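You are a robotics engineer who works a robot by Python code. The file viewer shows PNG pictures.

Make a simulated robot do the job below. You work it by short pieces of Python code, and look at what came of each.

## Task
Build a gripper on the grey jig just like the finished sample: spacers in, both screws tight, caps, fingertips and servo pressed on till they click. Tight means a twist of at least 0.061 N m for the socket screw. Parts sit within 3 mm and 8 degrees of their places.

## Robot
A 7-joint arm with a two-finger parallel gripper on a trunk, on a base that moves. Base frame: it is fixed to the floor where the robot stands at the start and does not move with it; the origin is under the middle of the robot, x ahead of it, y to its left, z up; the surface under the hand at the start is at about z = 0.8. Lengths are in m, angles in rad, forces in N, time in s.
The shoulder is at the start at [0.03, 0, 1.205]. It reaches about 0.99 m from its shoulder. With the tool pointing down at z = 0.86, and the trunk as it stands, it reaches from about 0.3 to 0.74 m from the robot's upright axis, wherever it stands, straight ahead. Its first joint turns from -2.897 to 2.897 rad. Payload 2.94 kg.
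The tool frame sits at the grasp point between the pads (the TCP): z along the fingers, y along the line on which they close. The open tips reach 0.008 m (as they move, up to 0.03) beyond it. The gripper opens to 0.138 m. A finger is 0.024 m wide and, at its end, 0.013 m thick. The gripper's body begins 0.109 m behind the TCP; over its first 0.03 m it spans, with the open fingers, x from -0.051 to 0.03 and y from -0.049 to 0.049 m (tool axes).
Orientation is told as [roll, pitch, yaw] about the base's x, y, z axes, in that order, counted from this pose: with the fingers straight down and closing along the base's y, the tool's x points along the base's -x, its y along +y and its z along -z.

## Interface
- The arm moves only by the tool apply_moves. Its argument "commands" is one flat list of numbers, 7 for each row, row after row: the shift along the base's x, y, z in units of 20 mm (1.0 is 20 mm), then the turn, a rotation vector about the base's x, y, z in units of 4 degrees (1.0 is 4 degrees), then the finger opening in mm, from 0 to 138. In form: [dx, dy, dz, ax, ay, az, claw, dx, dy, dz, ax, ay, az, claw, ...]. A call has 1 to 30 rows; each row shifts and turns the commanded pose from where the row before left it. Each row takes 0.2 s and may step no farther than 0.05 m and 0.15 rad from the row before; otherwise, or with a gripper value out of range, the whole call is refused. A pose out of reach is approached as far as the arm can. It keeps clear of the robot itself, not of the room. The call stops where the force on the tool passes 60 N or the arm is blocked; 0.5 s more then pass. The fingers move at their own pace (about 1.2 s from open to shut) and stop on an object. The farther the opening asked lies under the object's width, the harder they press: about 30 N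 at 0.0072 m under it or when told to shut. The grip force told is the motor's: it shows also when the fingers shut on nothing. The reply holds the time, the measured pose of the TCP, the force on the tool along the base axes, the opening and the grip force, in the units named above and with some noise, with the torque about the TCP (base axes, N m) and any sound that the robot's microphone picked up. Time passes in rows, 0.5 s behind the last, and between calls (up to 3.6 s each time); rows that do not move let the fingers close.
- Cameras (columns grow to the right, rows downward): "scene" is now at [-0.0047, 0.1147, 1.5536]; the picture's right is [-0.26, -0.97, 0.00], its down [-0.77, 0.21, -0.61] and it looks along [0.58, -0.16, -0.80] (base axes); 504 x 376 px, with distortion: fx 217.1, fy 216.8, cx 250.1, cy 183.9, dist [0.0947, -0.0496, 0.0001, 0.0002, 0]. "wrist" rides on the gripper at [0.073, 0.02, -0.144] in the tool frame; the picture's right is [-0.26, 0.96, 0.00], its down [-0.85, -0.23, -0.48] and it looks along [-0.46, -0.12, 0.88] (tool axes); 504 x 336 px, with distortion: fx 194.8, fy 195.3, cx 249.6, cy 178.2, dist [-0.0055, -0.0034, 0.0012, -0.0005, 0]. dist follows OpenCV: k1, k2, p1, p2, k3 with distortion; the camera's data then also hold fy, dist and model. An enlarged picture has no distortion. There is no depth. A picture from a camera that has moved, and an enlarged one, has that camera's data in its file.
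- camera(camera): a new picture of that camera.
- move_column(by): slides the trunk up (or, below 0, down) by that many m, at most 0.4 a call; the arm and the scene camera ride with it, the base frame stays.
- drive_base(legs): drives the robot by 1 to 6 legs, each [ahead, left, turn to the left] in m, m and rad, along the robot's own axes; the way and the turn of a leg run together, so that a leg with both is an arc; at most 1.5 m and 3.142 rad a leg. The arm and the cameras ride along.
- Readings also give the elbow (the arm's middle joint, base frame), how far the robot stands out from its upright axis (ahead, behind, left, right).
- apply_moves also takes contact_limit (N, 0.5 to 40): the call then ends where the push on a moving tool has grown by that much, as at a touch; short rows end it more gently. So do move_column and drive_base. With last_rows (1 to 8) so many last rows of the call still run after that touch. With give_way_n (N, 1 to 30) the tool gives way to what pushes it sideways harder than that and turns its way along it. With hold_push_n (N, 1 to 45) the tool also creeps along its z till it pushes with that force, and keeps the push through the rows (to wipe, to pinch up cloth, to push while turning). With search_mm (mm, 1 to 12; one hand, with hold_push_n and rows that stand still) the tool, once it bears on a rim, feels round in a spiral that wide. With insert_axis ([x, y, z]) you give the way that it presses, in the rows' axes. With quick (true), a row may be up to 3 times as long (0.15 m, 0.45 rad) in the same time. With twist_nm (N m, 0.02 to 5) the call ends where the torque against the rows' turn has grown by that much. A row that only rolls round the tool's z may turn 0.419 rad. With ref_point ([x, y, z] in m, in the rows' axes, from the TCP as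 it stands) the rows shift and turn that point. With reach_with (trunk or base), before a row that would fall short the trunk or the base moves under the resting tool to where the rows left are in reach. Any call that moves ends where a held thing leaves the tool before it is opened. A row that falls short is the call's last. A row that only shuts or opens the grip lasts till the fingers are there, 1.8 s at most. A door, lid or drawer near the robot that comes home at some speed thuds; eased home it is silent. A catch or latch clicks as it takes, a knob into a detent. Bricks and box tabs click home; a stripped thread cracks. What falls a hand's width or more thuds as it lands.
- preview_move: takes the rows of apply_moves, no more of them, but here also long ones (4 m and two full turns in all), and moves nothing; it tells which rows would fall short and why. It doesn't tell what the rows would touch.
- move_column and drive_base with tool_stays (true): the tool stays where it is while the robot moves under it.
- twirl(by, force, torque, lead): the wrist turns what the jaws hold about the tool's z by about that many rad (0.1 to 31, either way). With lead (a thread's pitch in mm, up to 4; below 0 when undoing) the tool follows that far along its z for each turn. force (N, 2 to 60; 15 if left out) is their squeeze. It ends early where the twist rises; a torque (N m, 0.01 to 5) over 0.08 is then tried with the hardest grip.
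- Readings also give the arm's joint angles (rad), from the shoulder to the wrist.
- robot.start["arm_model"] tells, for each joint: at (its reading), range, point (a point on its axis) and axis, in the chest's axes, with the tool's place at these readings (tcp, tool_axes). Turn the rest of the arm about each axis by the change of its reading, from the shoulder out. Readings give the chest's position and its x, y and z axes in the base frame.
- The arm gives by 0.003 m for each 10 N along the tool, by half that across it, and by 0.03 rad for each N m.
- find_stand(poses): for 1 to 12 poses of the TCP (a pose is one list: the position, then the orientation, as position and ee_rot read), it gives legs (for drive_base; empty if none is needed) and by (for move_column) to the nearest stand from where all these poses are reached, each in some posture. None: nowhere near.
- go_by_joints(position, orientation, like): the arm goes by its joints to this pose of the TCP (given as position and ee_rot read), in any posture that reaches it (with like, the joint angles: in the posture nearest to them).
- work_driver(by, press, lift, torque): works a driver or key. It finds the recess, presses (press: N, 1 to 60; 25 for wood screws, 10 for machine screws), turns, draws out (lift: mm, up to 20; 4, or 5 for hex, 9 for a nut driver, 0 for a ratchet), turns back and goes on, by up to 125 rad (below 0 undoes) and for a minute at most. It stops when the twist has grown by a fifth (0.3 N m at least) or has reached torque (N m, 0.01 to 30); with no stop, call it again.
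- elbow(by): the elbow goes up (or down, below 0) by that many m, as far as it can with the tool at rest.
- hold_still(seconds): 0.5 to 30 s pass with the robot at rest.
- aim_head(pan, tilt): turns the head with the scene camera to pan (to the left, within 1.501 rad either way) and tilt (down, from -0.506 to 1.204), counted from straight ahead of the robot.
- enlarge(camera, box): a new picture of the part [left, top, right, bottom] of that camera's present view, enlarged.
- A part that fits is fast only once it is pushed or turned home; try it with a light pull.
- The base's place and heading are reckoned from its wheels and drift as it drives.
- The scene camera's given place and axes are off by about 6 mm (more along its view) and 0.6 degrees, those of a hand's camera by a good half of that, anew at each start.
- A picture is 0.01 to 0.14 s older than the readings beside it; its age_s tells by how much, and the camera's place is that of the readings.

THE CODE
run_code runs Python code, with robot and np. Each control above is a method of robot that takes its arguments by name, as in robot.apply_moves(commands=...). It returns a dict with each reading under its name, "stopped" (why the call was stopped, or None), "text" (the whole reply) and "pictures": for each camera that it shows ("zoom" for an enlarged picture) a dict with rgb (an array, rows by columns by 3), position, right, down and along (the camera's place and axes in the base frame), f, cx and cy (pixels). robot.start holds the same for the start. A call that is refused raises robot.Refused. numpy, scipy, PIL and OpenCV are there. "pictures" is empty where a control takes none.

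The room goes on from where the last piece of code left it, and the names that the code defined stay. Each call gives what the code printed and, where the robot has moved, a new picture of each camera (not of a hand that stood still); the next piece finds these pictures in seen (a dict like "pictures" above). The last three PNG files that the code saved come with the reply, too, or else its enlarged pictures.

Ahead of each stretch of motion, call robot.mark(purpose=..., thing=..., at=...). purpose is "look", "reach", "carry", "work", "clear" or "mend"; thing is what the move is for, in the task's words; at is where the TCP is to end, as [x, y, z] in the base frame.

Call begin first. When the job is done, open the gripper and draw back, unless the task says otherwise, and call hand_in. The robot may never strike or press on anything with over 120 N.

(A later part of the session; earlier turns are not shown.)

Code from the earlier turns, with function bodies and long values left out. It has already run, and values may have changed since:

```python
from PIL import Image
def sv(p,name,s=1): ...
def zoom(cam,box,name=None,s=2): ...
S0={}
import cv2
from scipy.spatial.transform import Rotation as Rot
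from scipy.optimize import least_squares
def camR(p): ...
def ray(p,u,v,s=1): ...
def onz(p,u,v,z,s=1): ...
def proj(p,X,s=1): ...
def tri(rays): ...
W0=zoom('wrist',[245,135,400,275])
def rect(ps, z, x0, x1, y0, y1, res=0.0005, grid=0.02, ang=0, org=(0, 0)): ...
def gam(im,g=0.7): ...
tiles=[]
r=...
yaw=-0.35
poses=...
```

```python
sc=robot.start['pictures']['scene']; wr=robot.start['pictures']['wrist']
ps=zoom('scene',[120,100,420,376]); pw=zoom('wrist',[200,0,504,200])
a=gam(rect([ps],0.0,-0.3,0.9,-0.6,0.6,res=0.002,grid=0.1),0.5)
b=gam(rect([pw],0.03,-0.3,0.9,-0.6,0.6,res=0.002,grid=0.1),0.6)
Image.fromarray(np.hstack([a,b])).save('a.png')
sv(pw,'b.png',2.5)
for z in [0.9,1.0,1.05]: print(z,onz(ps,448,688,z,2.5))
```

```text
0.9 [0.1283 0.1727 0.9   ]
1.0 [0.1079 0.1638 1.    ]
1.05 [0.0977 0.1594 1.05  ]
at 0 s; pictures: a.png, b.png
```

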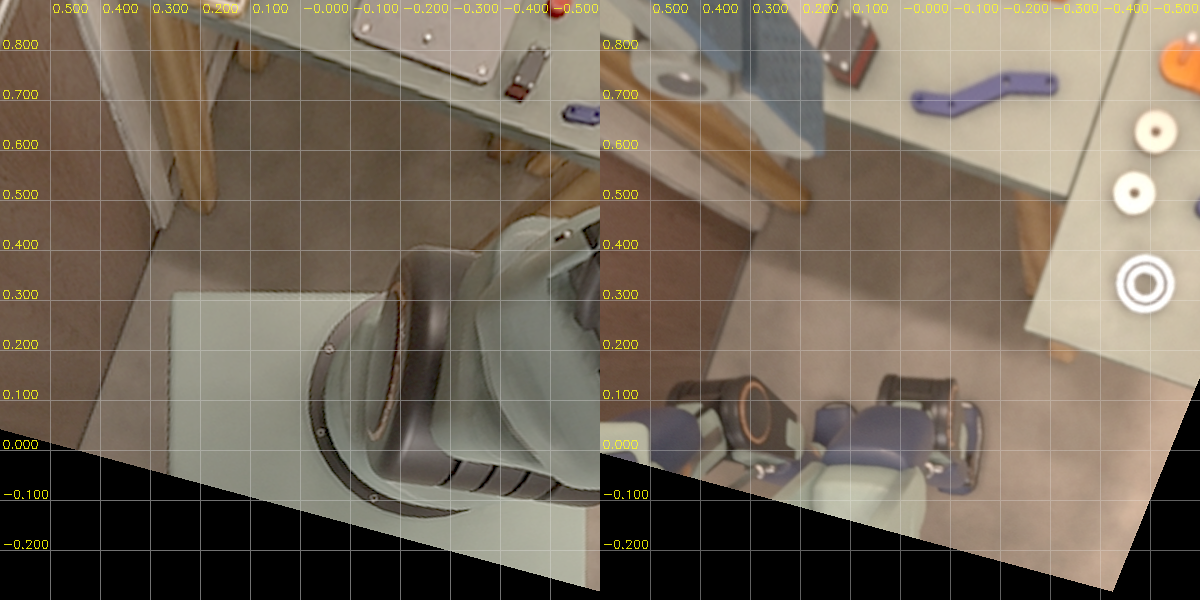

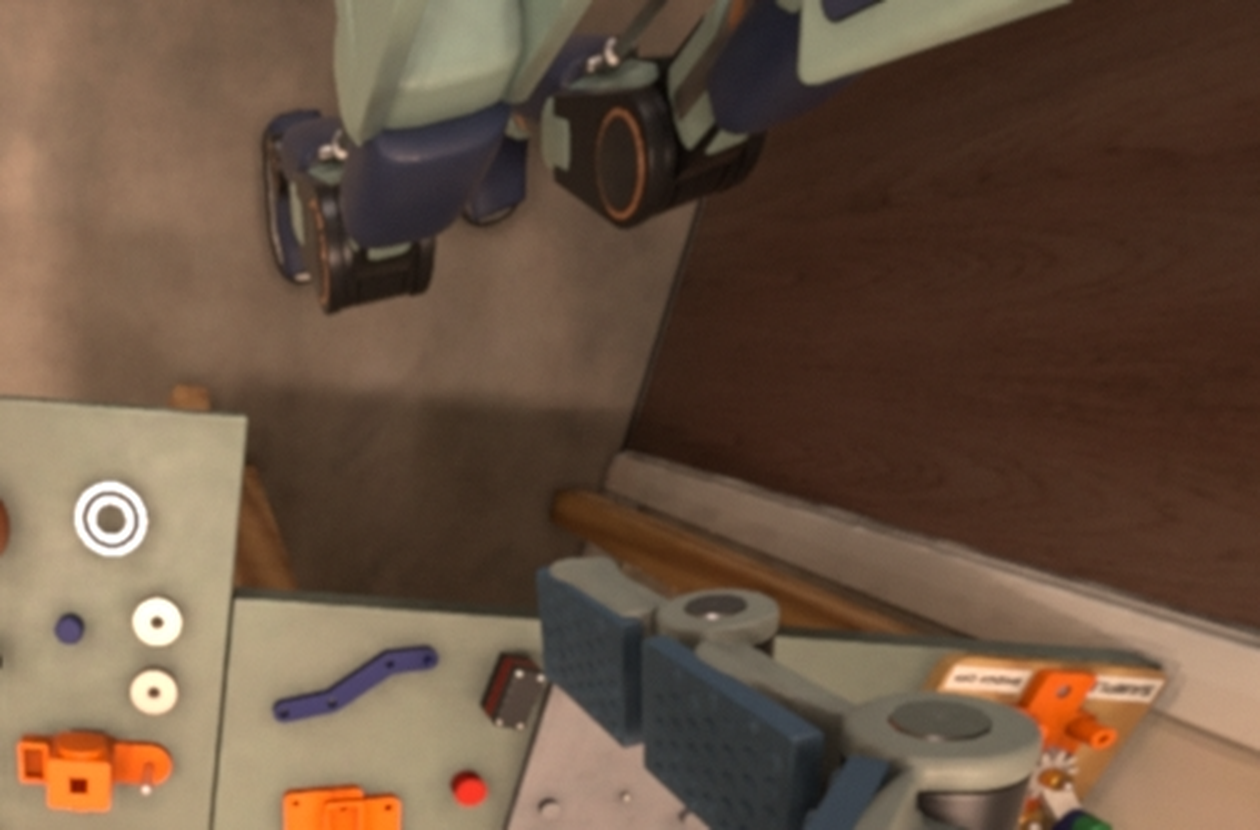

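```python
R0=np.diag([-1.,1.,-1.])
def Rtool(rpy): return Rot.from_euler('xyz',rpy).as_matrix()@R0
st=robot.start
def prev(pos,rpy,frm=None):
    frm=frm or st
    d=(np.array(pos)-frm['position'])/0.02
    w=Rot.from_matrix(Rtool(rpy)@Rtool(frm['ee_rot']).T).as_rotvec()/np.radians(4)
    return robot.preview_move(commands=list(d)+list(w)+[60])
for nm,q in dict(cap=[0.775,0.10,0.845,0,0,yaw],servo=[0.345,-0.15,0.86,0,0,yaw],servo2=[0.345,-0.15,0.86,0,0,yaw+1.57],fing=[0.32,-0.24,0.845,0,0,yaw+1.57],key=[0.60,-0.38,1.03,0,0,yaw+1.57],scr=[0.40,-0.05,0.97,0,0,yaw],link=[0.71,-0.115,0.845,0,0,yaw+1.57]).items():
    for dx in (0,0.06):
        q2=np.array(q);q2[0]-=dx
        print(nm,dx,prev(q2[:3],q2[3:])['text'])
```

```text
cap 0 would fall short: row 1 (row 1: the arm is stretched; short by 0.048 m and 0.017 rad; no clear posture reaches the last pose from here; it does with the base 0.1 m ahead and 0.0 to the left; it does with the tool turned by [0.227, -0.471, 0.0] rad about the base axes; with reach_with the robot looks for a place from which the rows are in reach)
cap 0.06 every row is in reach
servo 0 every row is in reach
servo 0.06 every row is in reach
servo2 0 every row is in reach
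servo2 0.06 every row is in reach
fing 0 every row is in reach
fing 0.06 every row is in reach
key 0 every row is in reach
key 0.06 every row is in reach
scr 0 every row is in reach
scr 0.06 every row is in reach
link 0 every row is in reach
link 0.06 every row is in reach
at 0 s; pictures: scene, wrist
```

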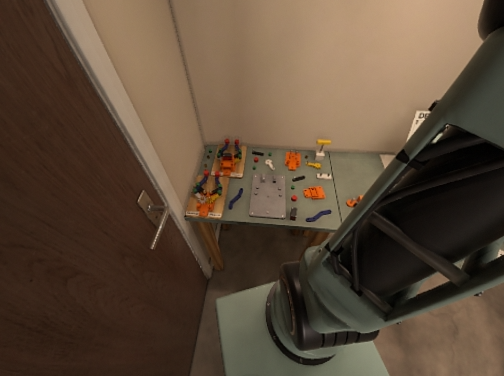

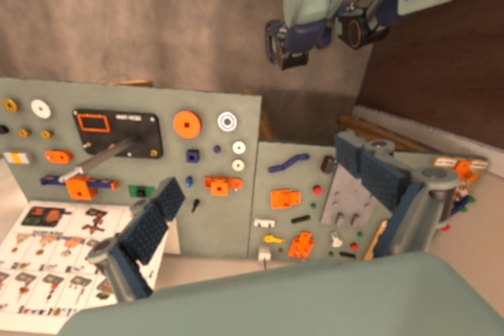

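```python
def tilesof(cam,u0,v0,u1,v1,w=84,ov=8):
    h=w*(376/504 if cam=='scene' else 336/504); T=[]
    nu=max(1,int(np.ceil((u1-u0-ov)/(w-ov)))); nv=max(1,int(np.ceil((v1-v0-ov)/(h-ov))))
    for u in np.linspace(u0,max(u0,u1-w),nu):
        for v in np.linspace(v0,max(v0,v1-h),nv):
            T.append(zoom(cam,[int(u),int(v),int(u+w),int(v+h)]))
    return T
def mosaic(T):
    # joins enlarged tiles into one pinhole picture
    f=np.median([t['f'] for t in T]); ex=[]
    for t in T:
        h,w=t['rgb'].shape[:2]; k=f/t['f']; ex.append([-t['cx']*k,-t['cy']*k,(w-1-t['cx'])*k,(h-1-t['cy'])*k])
    ex=np.array(ex); x0,y0=ex[:,0].min(),ex[:,1].min(); W=int(ex[:,2].max()-x0)+1; H=int(ex[:,3].max()-y0)+1
    acc=np.zeros((H,W,3),np.float32); ws=np.zeros((H,W),np.float32)
    for t in T:
        h,w=t['rgb'].shape[:2]; k=f/t['f']
        M=np.array([[k,0,-t['cx']*k-x0],[0,k,-t['cy']*k-y0]])
        yy,xx=np.mgrid[:h,:w]; wt=(np.minimum(np.minimum(xx,w-1-xx),np.minimum(yy,h-1-yy)).clip(0,20)**2).astype(np.float32)
        a=cv2.warpAffine(t['rgb'].astype(np.float32),M,(W,H),flags=cv2.INTER_CUBIC,borderMode=cv2.BORDER_REPLICATE); b=cv2.warpAffine(wt,M,(W,H))
        acc+=a*b[...,None]; ws+=b
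    p={k:v for k,v in T[0].items() if k!='rgb'}; p.update(f=f,cx=-x0,cy=-y0,rgb=(acc/np.maximum(ws,1e-6)[...,None]).clip(0,255).astype(np.uint8))
    return p
V={}
V['s0']=mosaic(tiles)
V['w0']=mosaic(tilesof('wrist',80,110,500,310))
print(V['w0']['rgb'].shape,V['w0']['f'])
robot.mark(purpose='reach',thing='stand from which all gripper parts are in reach',at=[0.248,-0.304,1.125])
r=robot.drive_base(legs=[[0.065,0,0]]); print(r['text']); last=r
sv(V['w0'],'a.png',0.6)
```

```text
(1213, 2532, 3) 1148.3000000000002
t: 1.2
position: [0.2469, -0.3028, 1.1244]
ee_rot: [-0.001, 0.001, -0.001]
force: [0.0, 0.0, 0.2]
wrist_torque: [0.0, 0.0, 0.0]
gripper_width: 0.1382
grasp_force: 0.0
joint angles: [0.127, -0.019, -0.969, 2.176, -0.019, 0.976, -1.086]
elbow: [0.1006, -0.0279, 1.5632]
trunk travel left (down, up): [-0.425, 0.029]
robot x, y, heading: [0.0642, 0.0015, -0.002]
stands out: [0.283, 0.283, 0.283, 0.396]
chest position: [0.0637, 0.0004, 1.2051]
chest axes: [[1.0, -0.0005, -0.0003], [0.0005, 1.0, 0.0], [0.0003, 0.0, 1.0]]
head pan, tilt: [-0.264, 0.92]
at 1 s; pictures: scene, wrist, a.png
```

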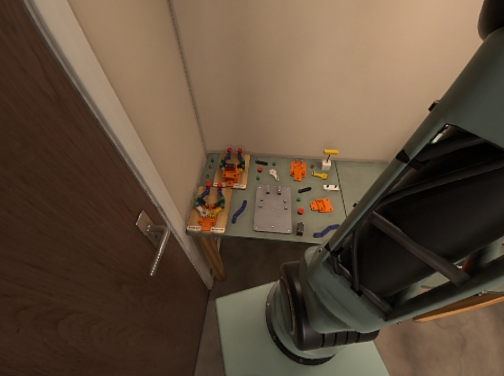

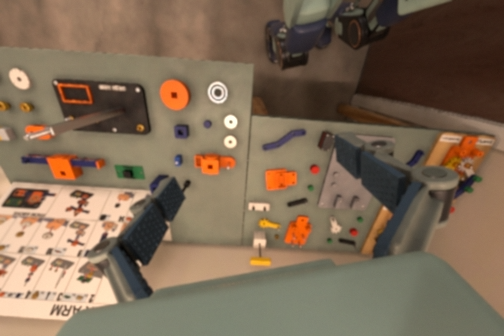

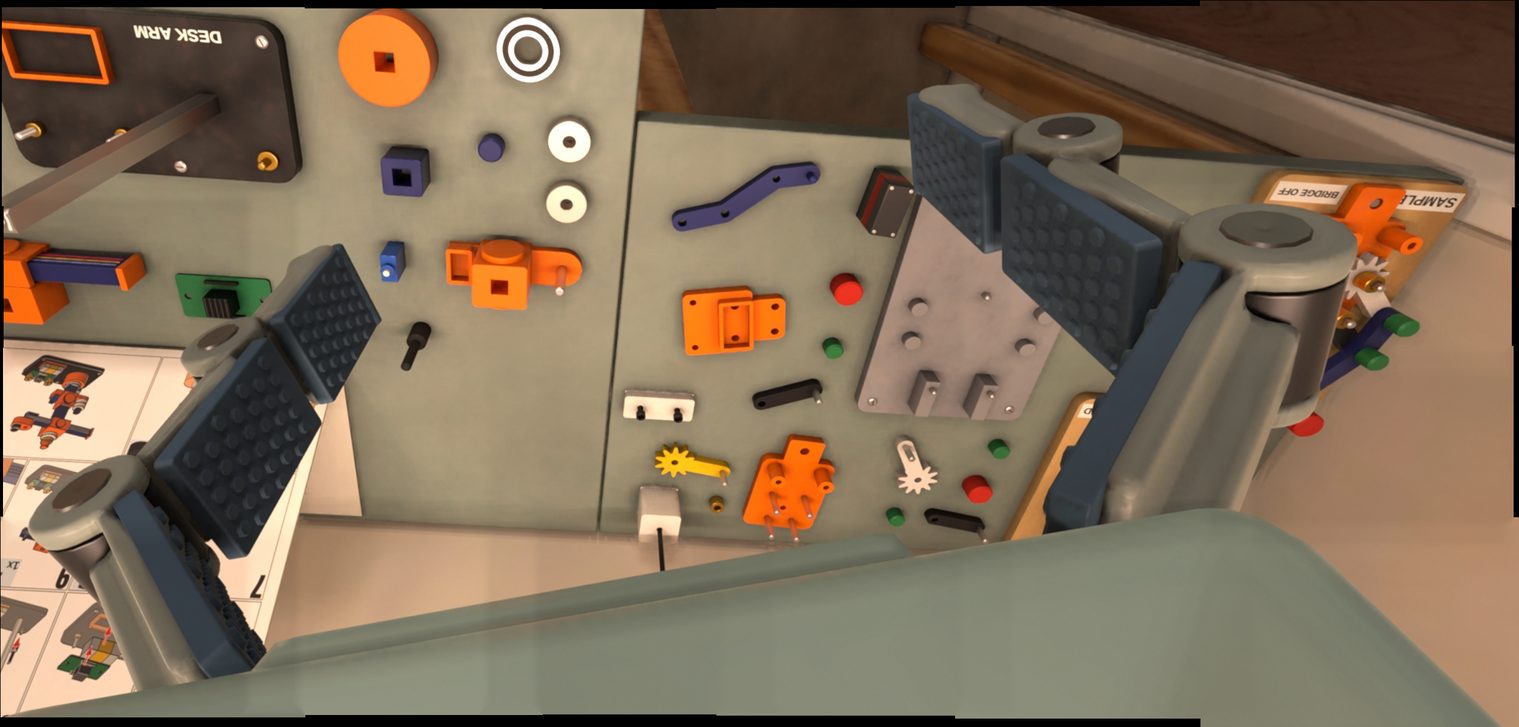

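```python
V['s1']=mosaic(tilesof('scene',180,135,350,250))
V['w1']=mosaic(tilesof('wrist',200,100,500,290))
for k in ('s0','s1','w0','w1'): print(k,{a:b for a,b in V[k].items() if a!='rgb'})
Image.fromarray(gam(V['s1']['rgb'])).resize((int(V['s1']['rgb'].shape[1]*1.4),int(V['s1']['rgb'].shape[0]*1.4)),Image.LANCZOS).save('a.png')
sv(V['w1'],'b.png',0.8)
print(last.keys(), last['position'], last['ee_rot'])
```

```text
s0 {'position': array([-0.0047,  0.1147,  1.5536]), 'right': array([-0.261 , -0.9653,  0.    ]), 'down': array([-0.7681,  0.2077, -0.6057]), 'along': array([ 0.5847, -0.1581, -0.7957]), 'f': np.float64(1523.0), 'cx': np.float64(489.5321294404534), 'cy': np.float64(376.31655812117623), 'age_s': 0.025}
s1 {'position': array([0.0599, 0.115 , 1.5536]), 'right': array([-0.2615, -0.9652,  0.0001]), 'down': array([-0.7682,  0.208 , -0.6055]), 'along': array([ 0.5844, -0.1584, -0.7959]), 'f': np.float64(1307.9), 'cx': np.float64(419.3450620119431), 'cy': np.float64(295.2162797800856), 'age_s': 0.037}
w0 {'position': array([ 0.109 , -0.2832,  1.2703]), 'right': array([ 0.2615,  0.9652, -0.0001]), 'down': array([ 0.8488, -0.2299,  0.4762]), 'along': array([ 0.4596, -0.1246, -0.8794]), 'f': np.float64(1148.3000000000002), 'cx': np.float64(1011.3931368235814), 'cy': np.float64(416.31219689401513), 'age_s': 0.026}
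w1 {'position': array([ 0.1751, -0.283 ,  1.2696]), 'right': array([ 0.2617,  0.9652, -0.    ]), 'down': array([ 0.8491, -0.2302,  0.4754]), 'along': array([ 0.4589, -0.1244, -0.8797]), 'f': np.float64(1147.4), 'cx': np.float64(295.4836152311562), 'cy': np.float64(476.22999362999366), 'age_s': 0.039}
dict_keys(['stopped', 'text', 't', 'position', 'ee_rot', 'force', 'wrist_torque', 'gripper_width', 'grasp_force', 'joint angles', 'elbow', 'trunk travel left (down, up)', 'robot x, y, heading', 'stands out', 'chest position', 'chest axes', 'head pan, tilt', 'pictures']) [0.2469, -0.3028, 1.1244] [-0.001, 0.001, -0.001]
at 1 s; pictures: a.png, b.png
```

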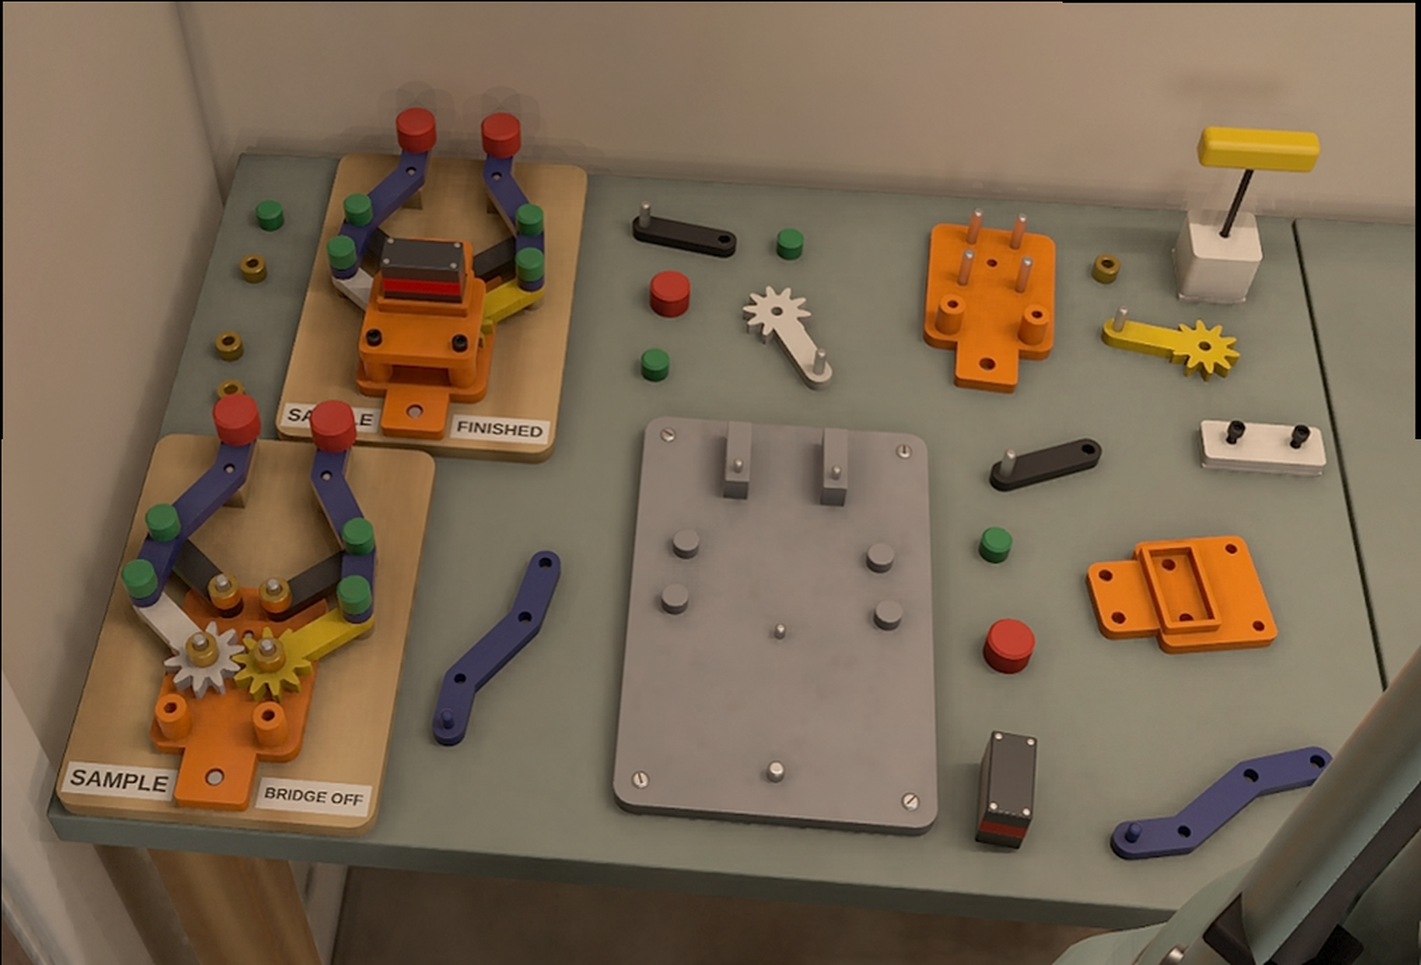

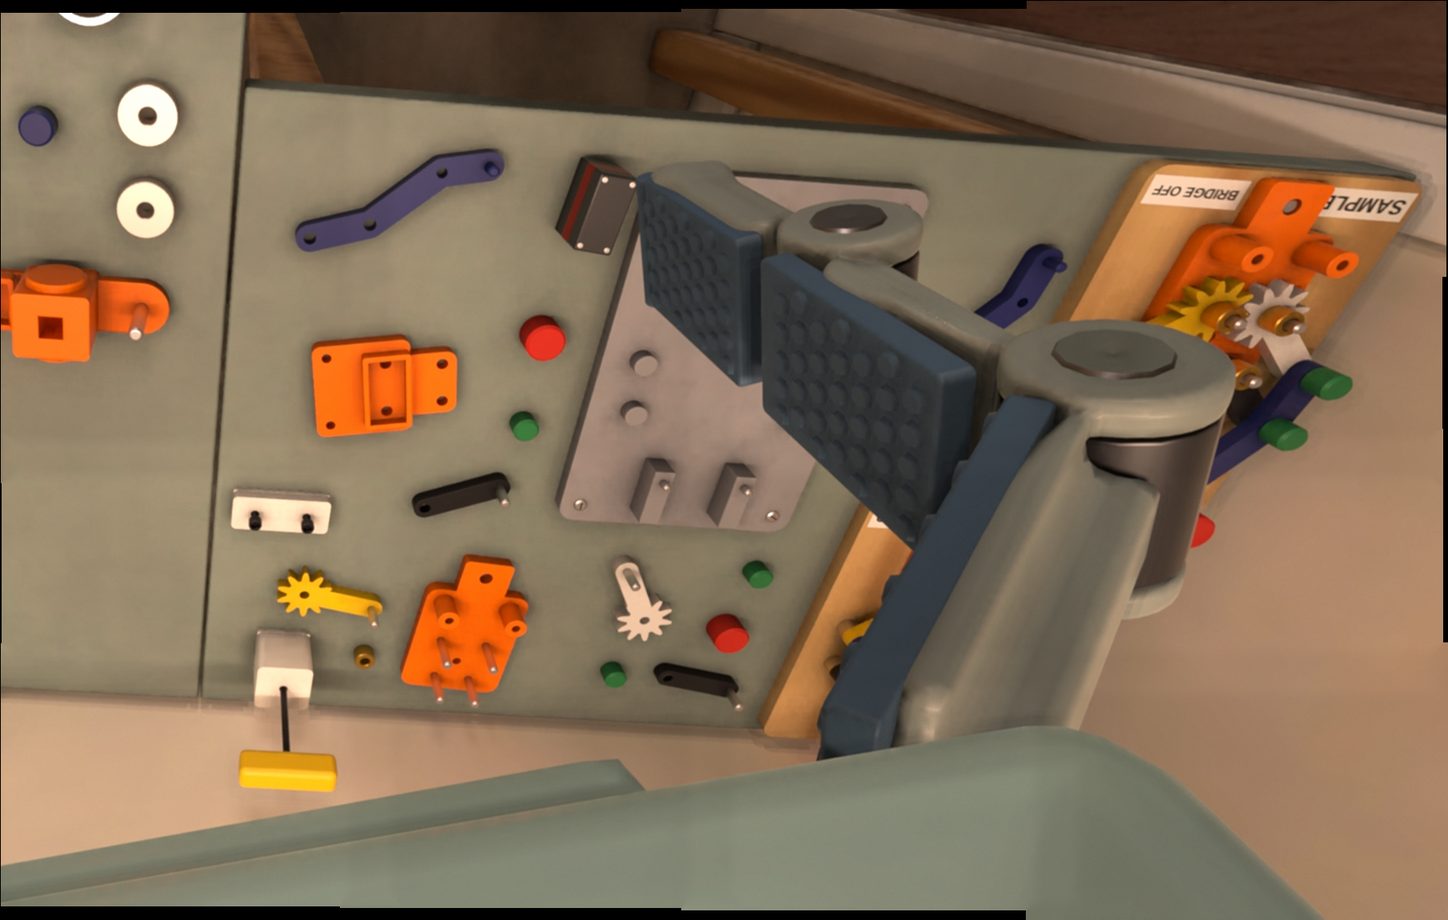

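```python
LOG=[]
CMD={'p':np.array([0.2478,-0.3030,1.1246]),'R':Rtool([0,0,0]),'g':138.}
def Rz(a): return Rot.from_euler('z',a).as_matrix()
def brief(r):
    t=r['text'].split('\n'); skip=('joint angles','elbow','trunk travel','robot x','stands out','chest','head pan')
    print(' | '.join(x for x in t if not x.startswith(skip)))
def path_rows(wps,vmax=0.036,wmax=0.13,blend=0.02,start=None):
    # wps: list of (pos,R,grip); returns rows along a rounded path with eased ends
    s=start or CMD
    P=[np.array(s['p'])]+[np.array(w[0],float) for w in wps]; Rs=[s['R']]+[w[1] for w in wps]; G=[s['g']]+[w[2] for w in wps]
    L=[]
    for i in range(len(wps)):
        a=Rot.from_matrix(Rs[i+1]@Rs[i].T).magnitude()
        L.append(max(np.linalg.norm(P[i+1]-P[i])/(wps[i][3] if len(wps[i])>3 else vmax),a/wmax,abs(G[i+1]-G[i])/22.,1e-3))
    C=np.r_[0,np.cumsum(L)]; T=C[-1]
    ramp=min(1.5,T); n=max(1,int(np.ceil(T+ramp)))
    tt=np.linspace(0,1,401); vv=np.minimum(1,np.minimum(tt,1-tt)*n/ramp+1e-6); ss=np.r_[0,np.cumsum((vv[1:]+vv[:-1])/2)]; ss*=T/ss[-1]
    def at(c):
        c=min(max(c,0),T); i=min(np.searchsorted(C,c,side='right')-1,len(L)-1); f=(c-C[i])/L[i]
        return P[i]+f*(P[i+1]-P[i]), Rot.from_rotvec(f*Rot.from_matrix(Rs[i+1]@Rs[i].T).as_rotvec()).as_matrix()@Rs[i], G[i]+f*(G[i+1]-G[i])
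    rows=[];pp,RR=P[0],Rs[0]
    for k in range(1,n+1):
        c=np.interp(k/n,tt,ss); p,R,g=at(c)
        h=min(0.5,c,T-c)
        if h>0: p=(at(c-h)[0]+2*p+at(c+h)[0])/4
        rows.append(list((p-pp)/0.02)+list(Rot.from_matrix(R@RR.T).as_rotvec()/np.radians(4))+[float(np.clip(g,0,138))]); pp,RR=p,R
    return rows
def run(rows,show=True,**kw):
    global last
    for i in range(0,len(rows),30):
        part=rows[i:i+30]
        r=robot.apply_moves(commands=[float(x) for row in part for x in row],**kw); last=r; LOG.append({k:v for k,v in r.items() if k!='pictures'})
        for row in part:
            CMD['p']=CMD['p']+np.array(row[:3])*0.02; CMD['R']=Rot.from_rotvec(np.array(row[3:6])*np.radians(4)).as_matrix()@CMD['R']; CMD['g']=row[6]
        if r['stopped'] or kw.get('hold_push_n') or kw.get('give_way_n'):
            CMD['p']=np.array(r['position']); 
            if r['stopped']: break
    if show: brief(r); print('  cmd',CMD['p'],' meas-cmd mm',(np.array(r['position'])-CMD['p'])*1000,' rot err mrad',1000*Rot.from_matrix(Rtool(r['ee_rot'])@CMD['R'].T).as_rotvec())
    return r
def go(wps,**kw):
    pk={k:kw.pop(k) for k in ('vmax','wmax') if k in kw}
    return run(path_rows(wps,**pk),**kw)
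def Ry(a): return Rtool([0,0,a])
robot.mark(purpose='reach',thing='orange base plate',at=[0.597,-0.247,0.85])
r=go([([0.49,-0.255,1.02],Ry(-0.35),80)])
print(r['joint angles'],r['elbow'],r['chest position'])
V['w2']=mosaic(tilesof('wrist',60,60,504,290)); V['w2']['rd']=LOG[-1]
sv(V['w2'],'a.png',0.6)
```

```text
t: 3.5 | position: [0.4894, -0.2551, 1.0213] | ee_rot: [-0.004, -0.001, -0.35] | force: [-0.1, -0.5, -0.4] | wrist_torque: [0.0, -0.03, 0.0] | gripper_width: 0.0797 | grasp_force: 0.1 | joints allow a turn about the tool's z of: [4.189, -3.665]
  cmd [ 0.49  -0.255  1.02 ]  meas-cmd mm [-0.6 -0.1  1.3]  rot err mrad [-4.1004  0.4322 -0.002 ]
[0.012, 0.578, -0.719, 1.864, 0.482, 0.878, -0.618] [0.3099, -0.025, 1.4923] [0.0638, 0.0003, 1.2054]
at 3 s; pictures: scene, wrist, a.png
```

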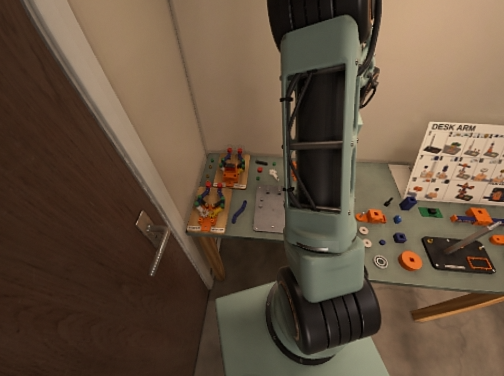

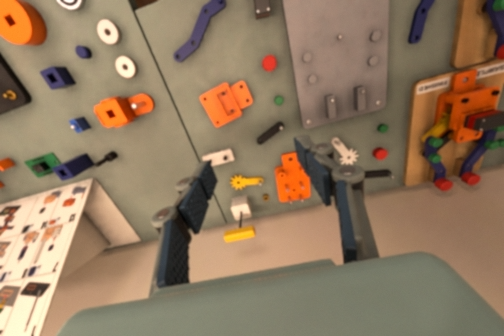

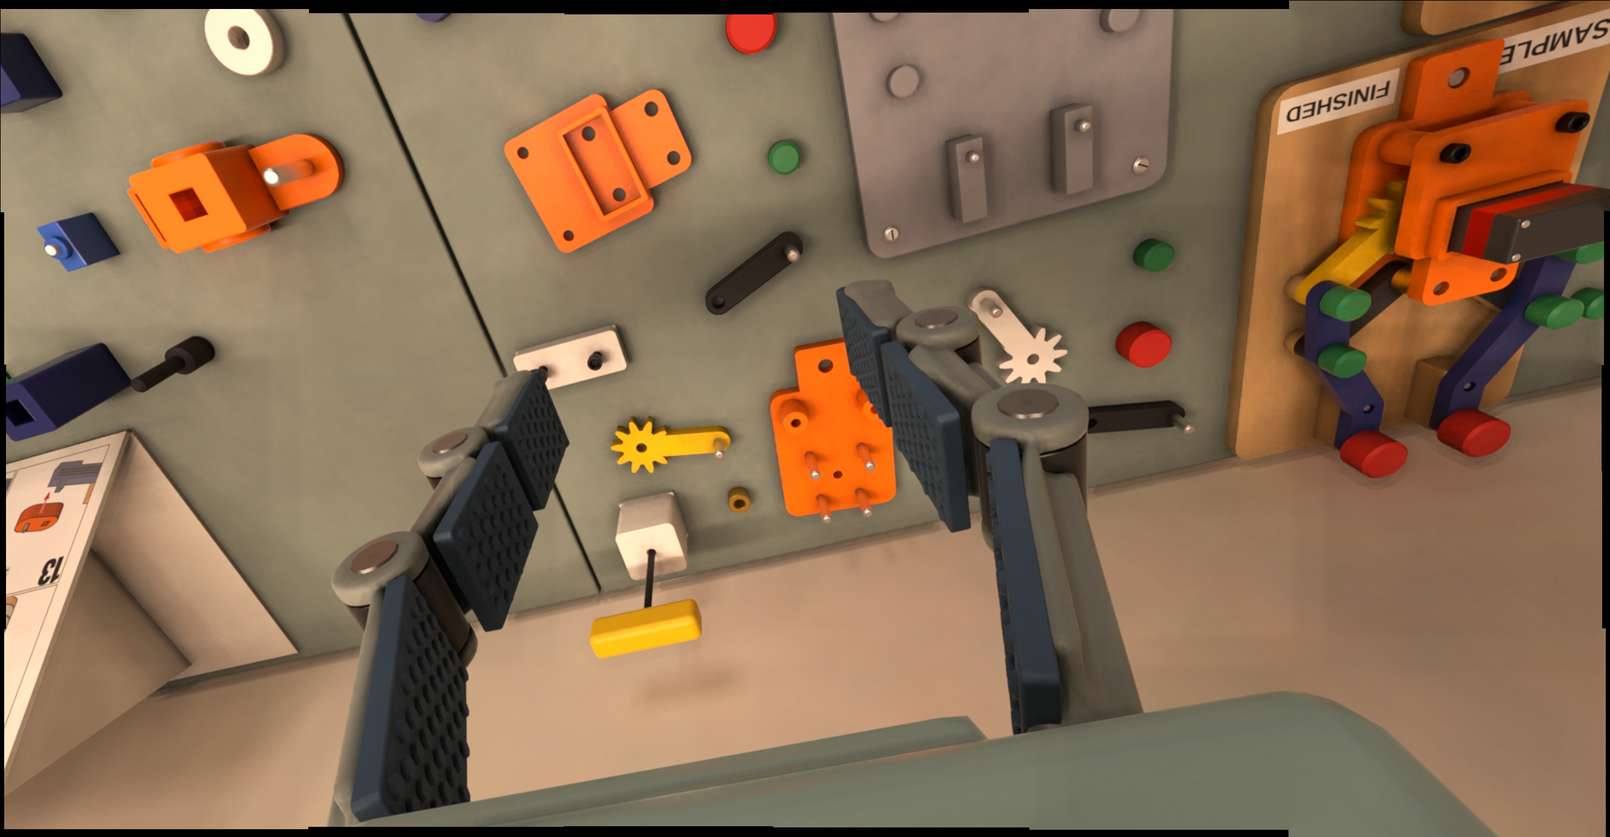

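```python
OBS={}  # view -> name -> normalised image coords
def addobs(vn,s,d,p=None):
    p=p or V[vn]
    for k,(u,v) in d.items():
        OBS.setdefault(vn,{})[k]=np.array([((u+.5)/s-.5-p['cx'])/p['f'],((v+.5)/s-.5-p['cy'])/p['f'],2.0/p['f']])
addobs('s1',1.4,dict(br_s1=(1231,548),br_s2=(1258,625),br_l1=(1105,575),br_l2=(1118,617),b_h1=(987,364),b_h2=(991,263),b_bL=(952,304),b_bR=(1036,314),b_gL=(968,254),b_gR=(1027,261),b_lL=(978,212),b_lR=(1022,217),y_h=(1205,346),y_p=(1122,312),w_h=(776,311),w_p=(820,353),A_h=(1091,449),A_p=(1010,453),B_h=(723,238),B_p=(645,206),j_FL=(668,434),j_FR=(904,451),j_pFR=(880,554),j_kL=(738,462),j_kR=(836,469),g1=(995,539),g2=(655,359),r2=(669,285),sp1=(1106,264),FB_1=(1317,761),FB_2=(1250,775),FB_3=(1184,831),key_h=(1225,234),s_h=(214,777),f_h=(414,411)))
addobs('w2',0.6,dict(br_s1=(568,235),br_s2=(523,152),br_l1=(673,157),br_l2=(651,109),b_h1=(825,365),b_h2=(838,474),b_bR=(796,422),b_gR=(815,473),b_gL=(870,464),b_lR=(826,517),b_lL=(867,509),y_h=(641,447),y_p=(719,454),w_h=(1033,358),w_p=(996,311),A_h=(718,300),A_p=(793,255),B_h=(1092,423),B_p=(1189,428),j_FR=(891,234),j_FL=(1141,165),j_pFR=(904,81),j_kL=(1085,126),j_kR=(974,157),g1=(785,157),g2=(1156,256),r2=(1148,347),sp1=(739,502),key_h=(651,552),f_h=(1459,77)))
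addobs('w1',0.8,dict(br_s1=(330,425),br_s2=(326,358),br_l1=(442,400),br_l2=(442,364),b_h1=(486,578),b_h2=(457,660),b_bR=(450,621),b_bL=(516,628),y_h=(304,594),y_p=(374,622),w_h=(644,620),A_h=(422,508),A_p=(504,502),j_FR=(580,504),j_FL=(772,516),g1=(526,427),FB_1=(309,238),FB_2=(370,224),FB_3=(442,172),key_h=(283,690),s_h=(1292,206)))
V['w0']['rd']={k:v for k,v in robot.start.items() if k!='pictures'}
V['w1']['rd']=dict(position=[0.2469,-0.3028,1.1244],ee_rot=[-0.001,0.001,-0.001],**{'joint angles':[0.127,-0.019,-0.969,2.176,-0.019,0.976,-1.086],'chest position':[0.0637,0.0004,1.2051],'chest axes':[[1.0,-0.0005,-0.0003],[0.0005,1.0,0.0],[0.0003,0.0,1.0]]})
AM=robot.start['arm_model']
def fk(rd):
    q=np.array(rd['joint angles'])-AM['at']; R=np.eye(3); t=np.zeros(3)
    for i in range(7):
        ax=np.array(AM['axis'][i]);ax=ax/np.linalg.norm(ax); Ri=Rot.from_rotvec(ax*q[i]).as_matrix(); pt=np.array(AM['point'][i])
        t=t+R@(pt-Ri@pt); R=R@Ri
    p=R@AM['tcp']+t; Rt=R@np.array(AM['tool_axes']).T
    C=np.array(rd['chest axes']).T
    return C@p+rd['chest position'], C@Rt
for k in ('w0','w1','w2'):
    p=V[k]; rd=p['rd']; pf,Rf=fk(rd); Rr=Rtool(rd['ee_rot'])
    print(k,'fk-read',(pf-rd['position'])*1000,Rot.from_matrix(Rf@Rr.T).as_rotvec()*1000)
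    print('   mount by read',Rr.T@(p['position']-rd['position']),Rot.from_matrix(Rr.T@camR(p).T).as_rotvec(),' by fk',Rf.T@(p['position']-pf),Rot.from_matrix(Rf.T@camR(p).T).as_rotvec())
Vtop=mosaic(tilesof('wrist',60,0,504,290)); Vtop['rd']=V['w2']['rd']; V['w2']=Vtop
print({a:b for a,b in V['w2'].items() if a not in('rgb','rd')})
```

```text
w0 fk-read [-0.7468  0.2909 -0.7785] [ 0.5263 -1.1997  1.7488]
   mount by read [ 0.0747  0.0205 -0.1445] [-0.3492 -0.4539  1.792 ]  by fk [ 0.0737  0.0204 -0.1454] [-0.3475 -0.4539  1.7937]
w1 fk-read [-0.8223 -0.3003  1.2667] [ 0.5262 -0.8998  1.2487]
   mount by read [ 0.072   0.0196 -0.1451] [-0.3487 -0.4531  1.7923]  by fk [ 0.071   0.02   -0.1439] [-0.3473 -0.4532  1.7935]
w2 fk-read [-0.3786 -0.5966  0.4476] [-0.5392 -0.9059  1.6456]
   mount by read [ 0.0727  0.0186 -0.144 ] [-0.3477 -0.4552  1.7953]  by fk [ 0.0724  0.0194 -0.1437] [-0.3466 -0.4547  1.797 ]
{'position': array([ 0.4275, -0.2121,  1.1652]), 'right': array([ 0.5787,  0.8155, -0.0033]), 'down': array([ 0.7171, -0.5069,  0.4784]), 'along': array([ 0.3885, -0.2793, -0.8781]), 'f': np.float64(1137.4), 'cx': np.float64(1140.6545135683957), 'cy': np.float64(1091.4466868351712), 'age_s': 0.036}
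at 3 s; pictures: 163_zoom.png, 164_zoom.png, 165_zoom.png
```

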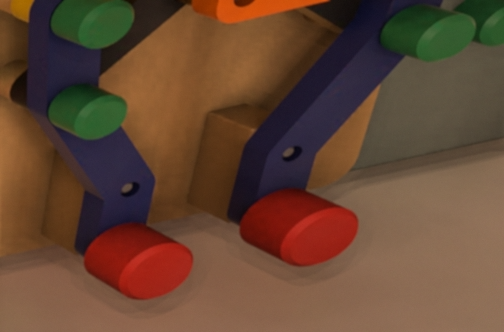

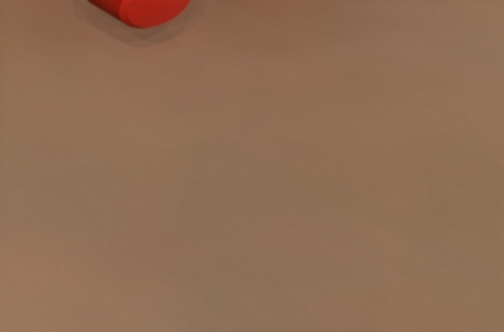

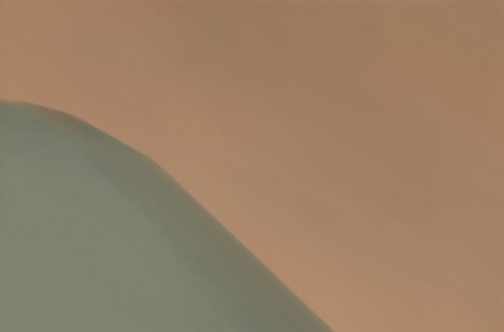

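```python
from scipy.sparse import lil_matrix
M0t=np.array([0.0728,0.0198,-0.1443]); M0R=Rot.from_rotvec([-0.3475,-0.4540,1.7945]).as_matrix()
CAL={'w':np.zeros(6),'s':np.zeros(6),'odo':np.zeros(3),'dv':{}}
def rv(a): return Rot.from_rotvec(a).as_matrix()
def viewpose(vn,w=None,s=None,dv=None,odo=None):
    p=V[vn]; w=CAL['w'] if w is None else w; s=CAL['s'] if s is None else s; odo=CAL['odo'] if odo is None else odo
    dv=CAL['dv'].get(vn,np.zeros(6)) if dv is None else dv
    if vn[0]=='w':
        if 'fk' not in p: p['fk']=fk(p['rd'])
        t,R=p['fk']; t=t+dv[:3]; R=rv(dv[3:])@R
        o=t+R@(M0t+w[:3]); Rc=R@M0R@rv(w[3:])
    else:
        if 'nom' not in p: p['nom']=(np.array(p['position']),camR(p).T)
        o,Rc=p['nom']; o=o+Rc@s[:3]+dv[:3]; Rc=rv(dv[3:])@Rc@rv(s[3:])
    if vn in('s0','w0'): Q=Rz(odo[2]); o=Q@o+[odo[0],odo[1],0]; Rc=Q@Rc
    return o,Rc
def setpose(vn):
    o,Rc=viewpose(vn); V[vn].update(position=o,right=Rc[:,0],down=Rc[:,1],along=Rc[:,2])
PT={}; ZEQ=[]; ZFIX={}
def ba(verbose=True,views=None):
    vs=[v for v in OBS if views is None or v in views]
    names=sorted({k for v in vs for k in OBS[v] if sum(k in OBS[u] for u in vs)>=2})
    for k in names:
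        if k not in PT:
            rs=[]
            for v in vs:
                if k in OBS[v]:
                    o,Rc=viewpose(v); d=Rc@np.r_[OBS[v][k][:2],1]; rs.append((o,d/np.linalg.norm(d)))
            PT[k]=tri(rs)[0]
    ix={k:i for i,k in enumerate(names)}; nv=len(vs); b=15+6*nv
    x0=np.r_[CAL['w'],CAL['s'],CAL['odo'],np.concatenate([CAL['dv'].get(v,np.zeros(6)) for v in vs]),np.concatenate([PT[k] for k in names])]
    D=[(np.array([ix[k] for k in OBS[v] if k in ix],int),np.array([OBS[v][k] for k in OBS[v] if k in ix]).reshape(-1,3)) for v in vs]
    ze=[[ix[k] for k in g if k in ix] for g in ZEQ]; ze=[g for g in ze if len(g)>1]
    def res(x,det=False):
        X=x[b:].reshape(-1,3); out=[]; dd={}
        for i,v in enumerate(vs):
            o,Rc=viewpose(v,x[:6],x[6:12],x[15+6*i:21+6*i],x[12:15]); I,O=D[i]; c=(X[I]-o)@Rc
            e=(c[:,:2]/c[:,2:]-O[:,:2]); out.append((e/O[:,2:]).ravel()); dd[v]=(I,e*c[:,2:]*1000,e/O[:,2:])
        if det: return dd
        out+= [x[:3]/0.0035,x[3:6]/0.006,x[6:9]/0.007,x[9:12]/0.0105,x[12:14]/0.003,x[14:15]/0.003]
        for i,v in enumerate(vs): out+=[x[15+6*i:18+6*i]/(0.0004 if v[0]=='w' else 0.001),x[18+6*i:21+6*i]/0.0008]
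        for g in ze: out.append((X[g,2]-X[g,2].mean())/0.0001)
        for k,(z,sg) in ZFIX.items():
            if k in ix: out.append([(X[ix[k],2]-z)/sg])
        return np.concatenate(out)
    S=least_squares(res,x0,x_scale=0.001,loss='soft_l1',f_scale=2.0,max_nfev=25); x=S.x
    CAL['w'],CAL['s'],CAL['odo']=x[:6],x[6:12],x[12:15]
    for i,v in enumerate(vs): CAL['dv'][v]=x[15+6*i:21+6*i]
    for k in names: PT[k]=x[b+3*ix[k]:b+3*ix[k]+3]
    for v in V: setpose(v)
    cov=np.linalg.inv(S.jac.T@S.jac); sd=np.sqrt(np.diag(cov))
    if verbose:
        print('wrist mount',CAL['w']*1000,'sd',sd[:6]*1000); print('scene',CAL['s']*1000,'odo',CAL['odo']*1000)
        for v,(I,e,en) in res(x,True).items():
            print(v,len(I),'rms mm %.2f'%np.sqrt((e**2).mean()),'dv',np.round(CAL['dv'][v]*1000,2),[ (names[i],np.round(q,1).tolist()) for i,q,n in zip(I,e,en) if np.abs(n).max()>3.5])
    return {k:sd[b+3*ix[k]:b+3*ix[k]+3] for k in names}
ZEQ=[['br_s1','br_s2','br_l1','br_l2'],['b_h1','b_h2'],['b_bL','b_bR'],['b_gL','b_gR','b_lL','b_lR'],['y_h','w_h'],['A_h','B_h'],['y_p','w_p','A_p','B_p'],['j_FL','j_FR','j_NL','j_NR'],['g1','g2','g3','g4'],['r1','r2'],['FB_1','FB_2','FB_3','FA_1','FA_2','FA_3'],['j_kL','j_kR'],['j_pFR','j_pFL','j_pNR','j_pNL'],['sp1','sp2','sp3','sp4']]
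sd=ba()
for k in PT: print(k,PT[k],sd[k]*1000)
Image.fromarray(np.zeros((8,8,3),np.uint8)).save('a.png')
```

```text
wrist mount [ 5.9052 -5.4363 -4.9076 -0.2677  0.6465 -0.5887] sd [3.2925 3.81   4.284  3.5252 3.9232 4.6127]
scene [ -0.5798   2.6351  -6.0446   7.3206  -4.0269 -10.5259] odo [-0. -0.  0.]
s1 35 rms mm 0.67 dv [-0.34  0.09  0.17 -0.08 -0.11  0.16] []
w2 30 rms mm 0.24 dv [-1.77 -0.21  0.01 -0.16  0.75 -0.18] []
w1 21 rms mm 0.54 dv [ 0.78  0.42  0.08  0.43 -0.62  0.26] []
A_h [ 0.5191 -0.2647  0.8227] [3.5762 3.7922 5.9061]
A_p [ 0.5177 -0.2198  0.8357] [3.5837 3.8516 5.6518]
B_h [ 0.702  -0.1297  0.8227] [4.8402 4.292  5.9068]
B_p [ 0.7249 -0.0904  0.8357] [4.918  4.476  5.6525]
FB_1 [ 0.3351 -0.2938  0.8191] [3.2836 3.8504 5.5145]
FB_2 [ 0.3361 -0.2616  0.8191] [3.3503 3.885  5.5145]
FB_3 [ 0.3189 -0.2214  0.8191] [3.4249 3.9645 5.5143]
b_bL [ 0.611  -0.2256  0.842 ] [4.2756 3.9333 5.9325]
b_bR [ 0.5943 -0.2646  0.842 ] [3.8798 3.7652 5.9322]
b_gL [ 0.6339 -0.2429  0.8521] [4.4776 3.8198 6.4258]
b_gR [ 0.6217 -0.2702  0.8521] [4.3224 3.7764 6.4258]
b_h1 [ 0.5828 -0.2364  0.8237] [3.8902 3.8348 6.0544]
b_h2 [ 0.6482 -0.2647  0.8237] [4.2158 3.8113 6.055 ]
b_lL [ 0.6594 -0.2582  0.8521] [4.67   3.8135 6.4258]
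b_lR [ 0.6509 -0.2797  0.8521] [4.5597 3.7914 6.4259]
br_l1 [ 0.4495 -0.2428  0.8189] [3.3951 3.8182 5.3968]
br_l2 [ 0.4266 -0.2391  0.8189] [3.3731 3.8345 5.3966]
br_s1 [ 0.4489 -0.3077  0.8189] [3.2409 3.7001 5.3968]
br_s2 [ 0.4063 -0.3004  0.8189] [3.2025 3.7279 5.3965]
f_h [0.6194 0.0578 0.8313] [4.7962 5.1647 5.7577]
g1 [ 0.4797 -0.1991  0.8215] [3.569  3.924  5.6698]
g2 [ 0.6282 -0.0702  0.8215] [4.4441 4.4913 5.6705]
j_FL [ 0.5793 -0.0634  0.8238] [4.234  4.4809 5.7092]
j_FR [ 0.5402 -0.1747  0.8238] [3.7957 3.9958 5.7094]
j_kL [ 0.5406 -0.0867  0.8425] [3.9982 4.3108 5.5159]
j_kR [ 0.5246 -0.1314  0.8425] [3.8269 4.1165 5.5161]
j_pFR [ 0.4821 -0.1402  0.8278] [3.7397 4.1139 5.7915]
key_h [ 0.6149 -0.377   0.8511] [4.0972 3.8015 6.234 ]
r2 [ 0.6707 -0.0908  0.8275] [4.8982 4.4578 6.2387]
s_h [0.4414 0.1807 0.8338] [4.7765 5.8458 6.2981]
sp1 [ 0.6289 -0.3223  0.8277] [5.9371 4.3205 9.2194]
w_h [ 0.6449 -0.142   0.8227] [4.4305 4.1953 5.9824]
w_p [ 0.6011 -0.1504  0.8357] [4.0687 4.1109 5.6523]
y_h [ 0.5666 -0.3502  0.8227] [3.6022 3.7299 5.9822]
y_p [ 0.5898 -0.3114  0.8357] [3.6905 3.7177 5.6524]
at 3 s; pictures: a.png
```

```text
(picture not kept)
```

```python
def crop(p,box,s,g=0.6,step=20):
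    x0,y0,x1,y1=[int(b) for b in box]; im=gam(p['rgb'][max(y0,0):y1,max(x0,0):x1],g); x0=max(x0,0);y0=max(y0,0)
    im=cv2.resize(im,None,fx=s,fy=s,interpolation=cv2.INTER_CUBIC)
    for x in range((x0//step+1)*step,x1,step):
        X=int((x-x0+.5)*s); cv2.line(im,(X,0),(X,6),(255,255,0),1); cv2.putText(im,str(x),(X-14,18),0,0.35,(255,255,0),1)
    for y in range((y0//step+1)*step,y1,step):
        Y=int((y-y0+.5)*s); cv2.line(im,(0,Y),(6,Y),(255,255,0),1); cv2.putText(im,str(y),(8,Y+4),0,0.35,(255,255,0),1)
    return im
def hcat(ims,pad=4):
    h=max(i.shape[0] for i in ims); return np.hstack([np.pad(i,((0,h-i.shape[0]),(0,pad),(0,0))) for i in ims])
def vcat(ims,pad=4):
    w=max(i.shape[1] for i in ims); return np.vstack([np.pad(i,((0,pad),(0,w-i.shape[1]),(0,0))) for i in ims])
def save(im,n='a.png'): Image.fromarray(im).save(n)
save(hcat([crop(V['w0'],(430,390,650,690),3),crop(V['w0'],(1490,130,1710,430),3)]),'a.png')
print(V['w2']['rgb'].shape)
save(hcat([crop(V['w2'],(780,930,1000,1230),3),crop(V['w2'],(1360,790,1580,1090),3)]),'b.png')
```

```text
(1761, 2704, 3)
at 3 s; pictures: a.png, b.png
```

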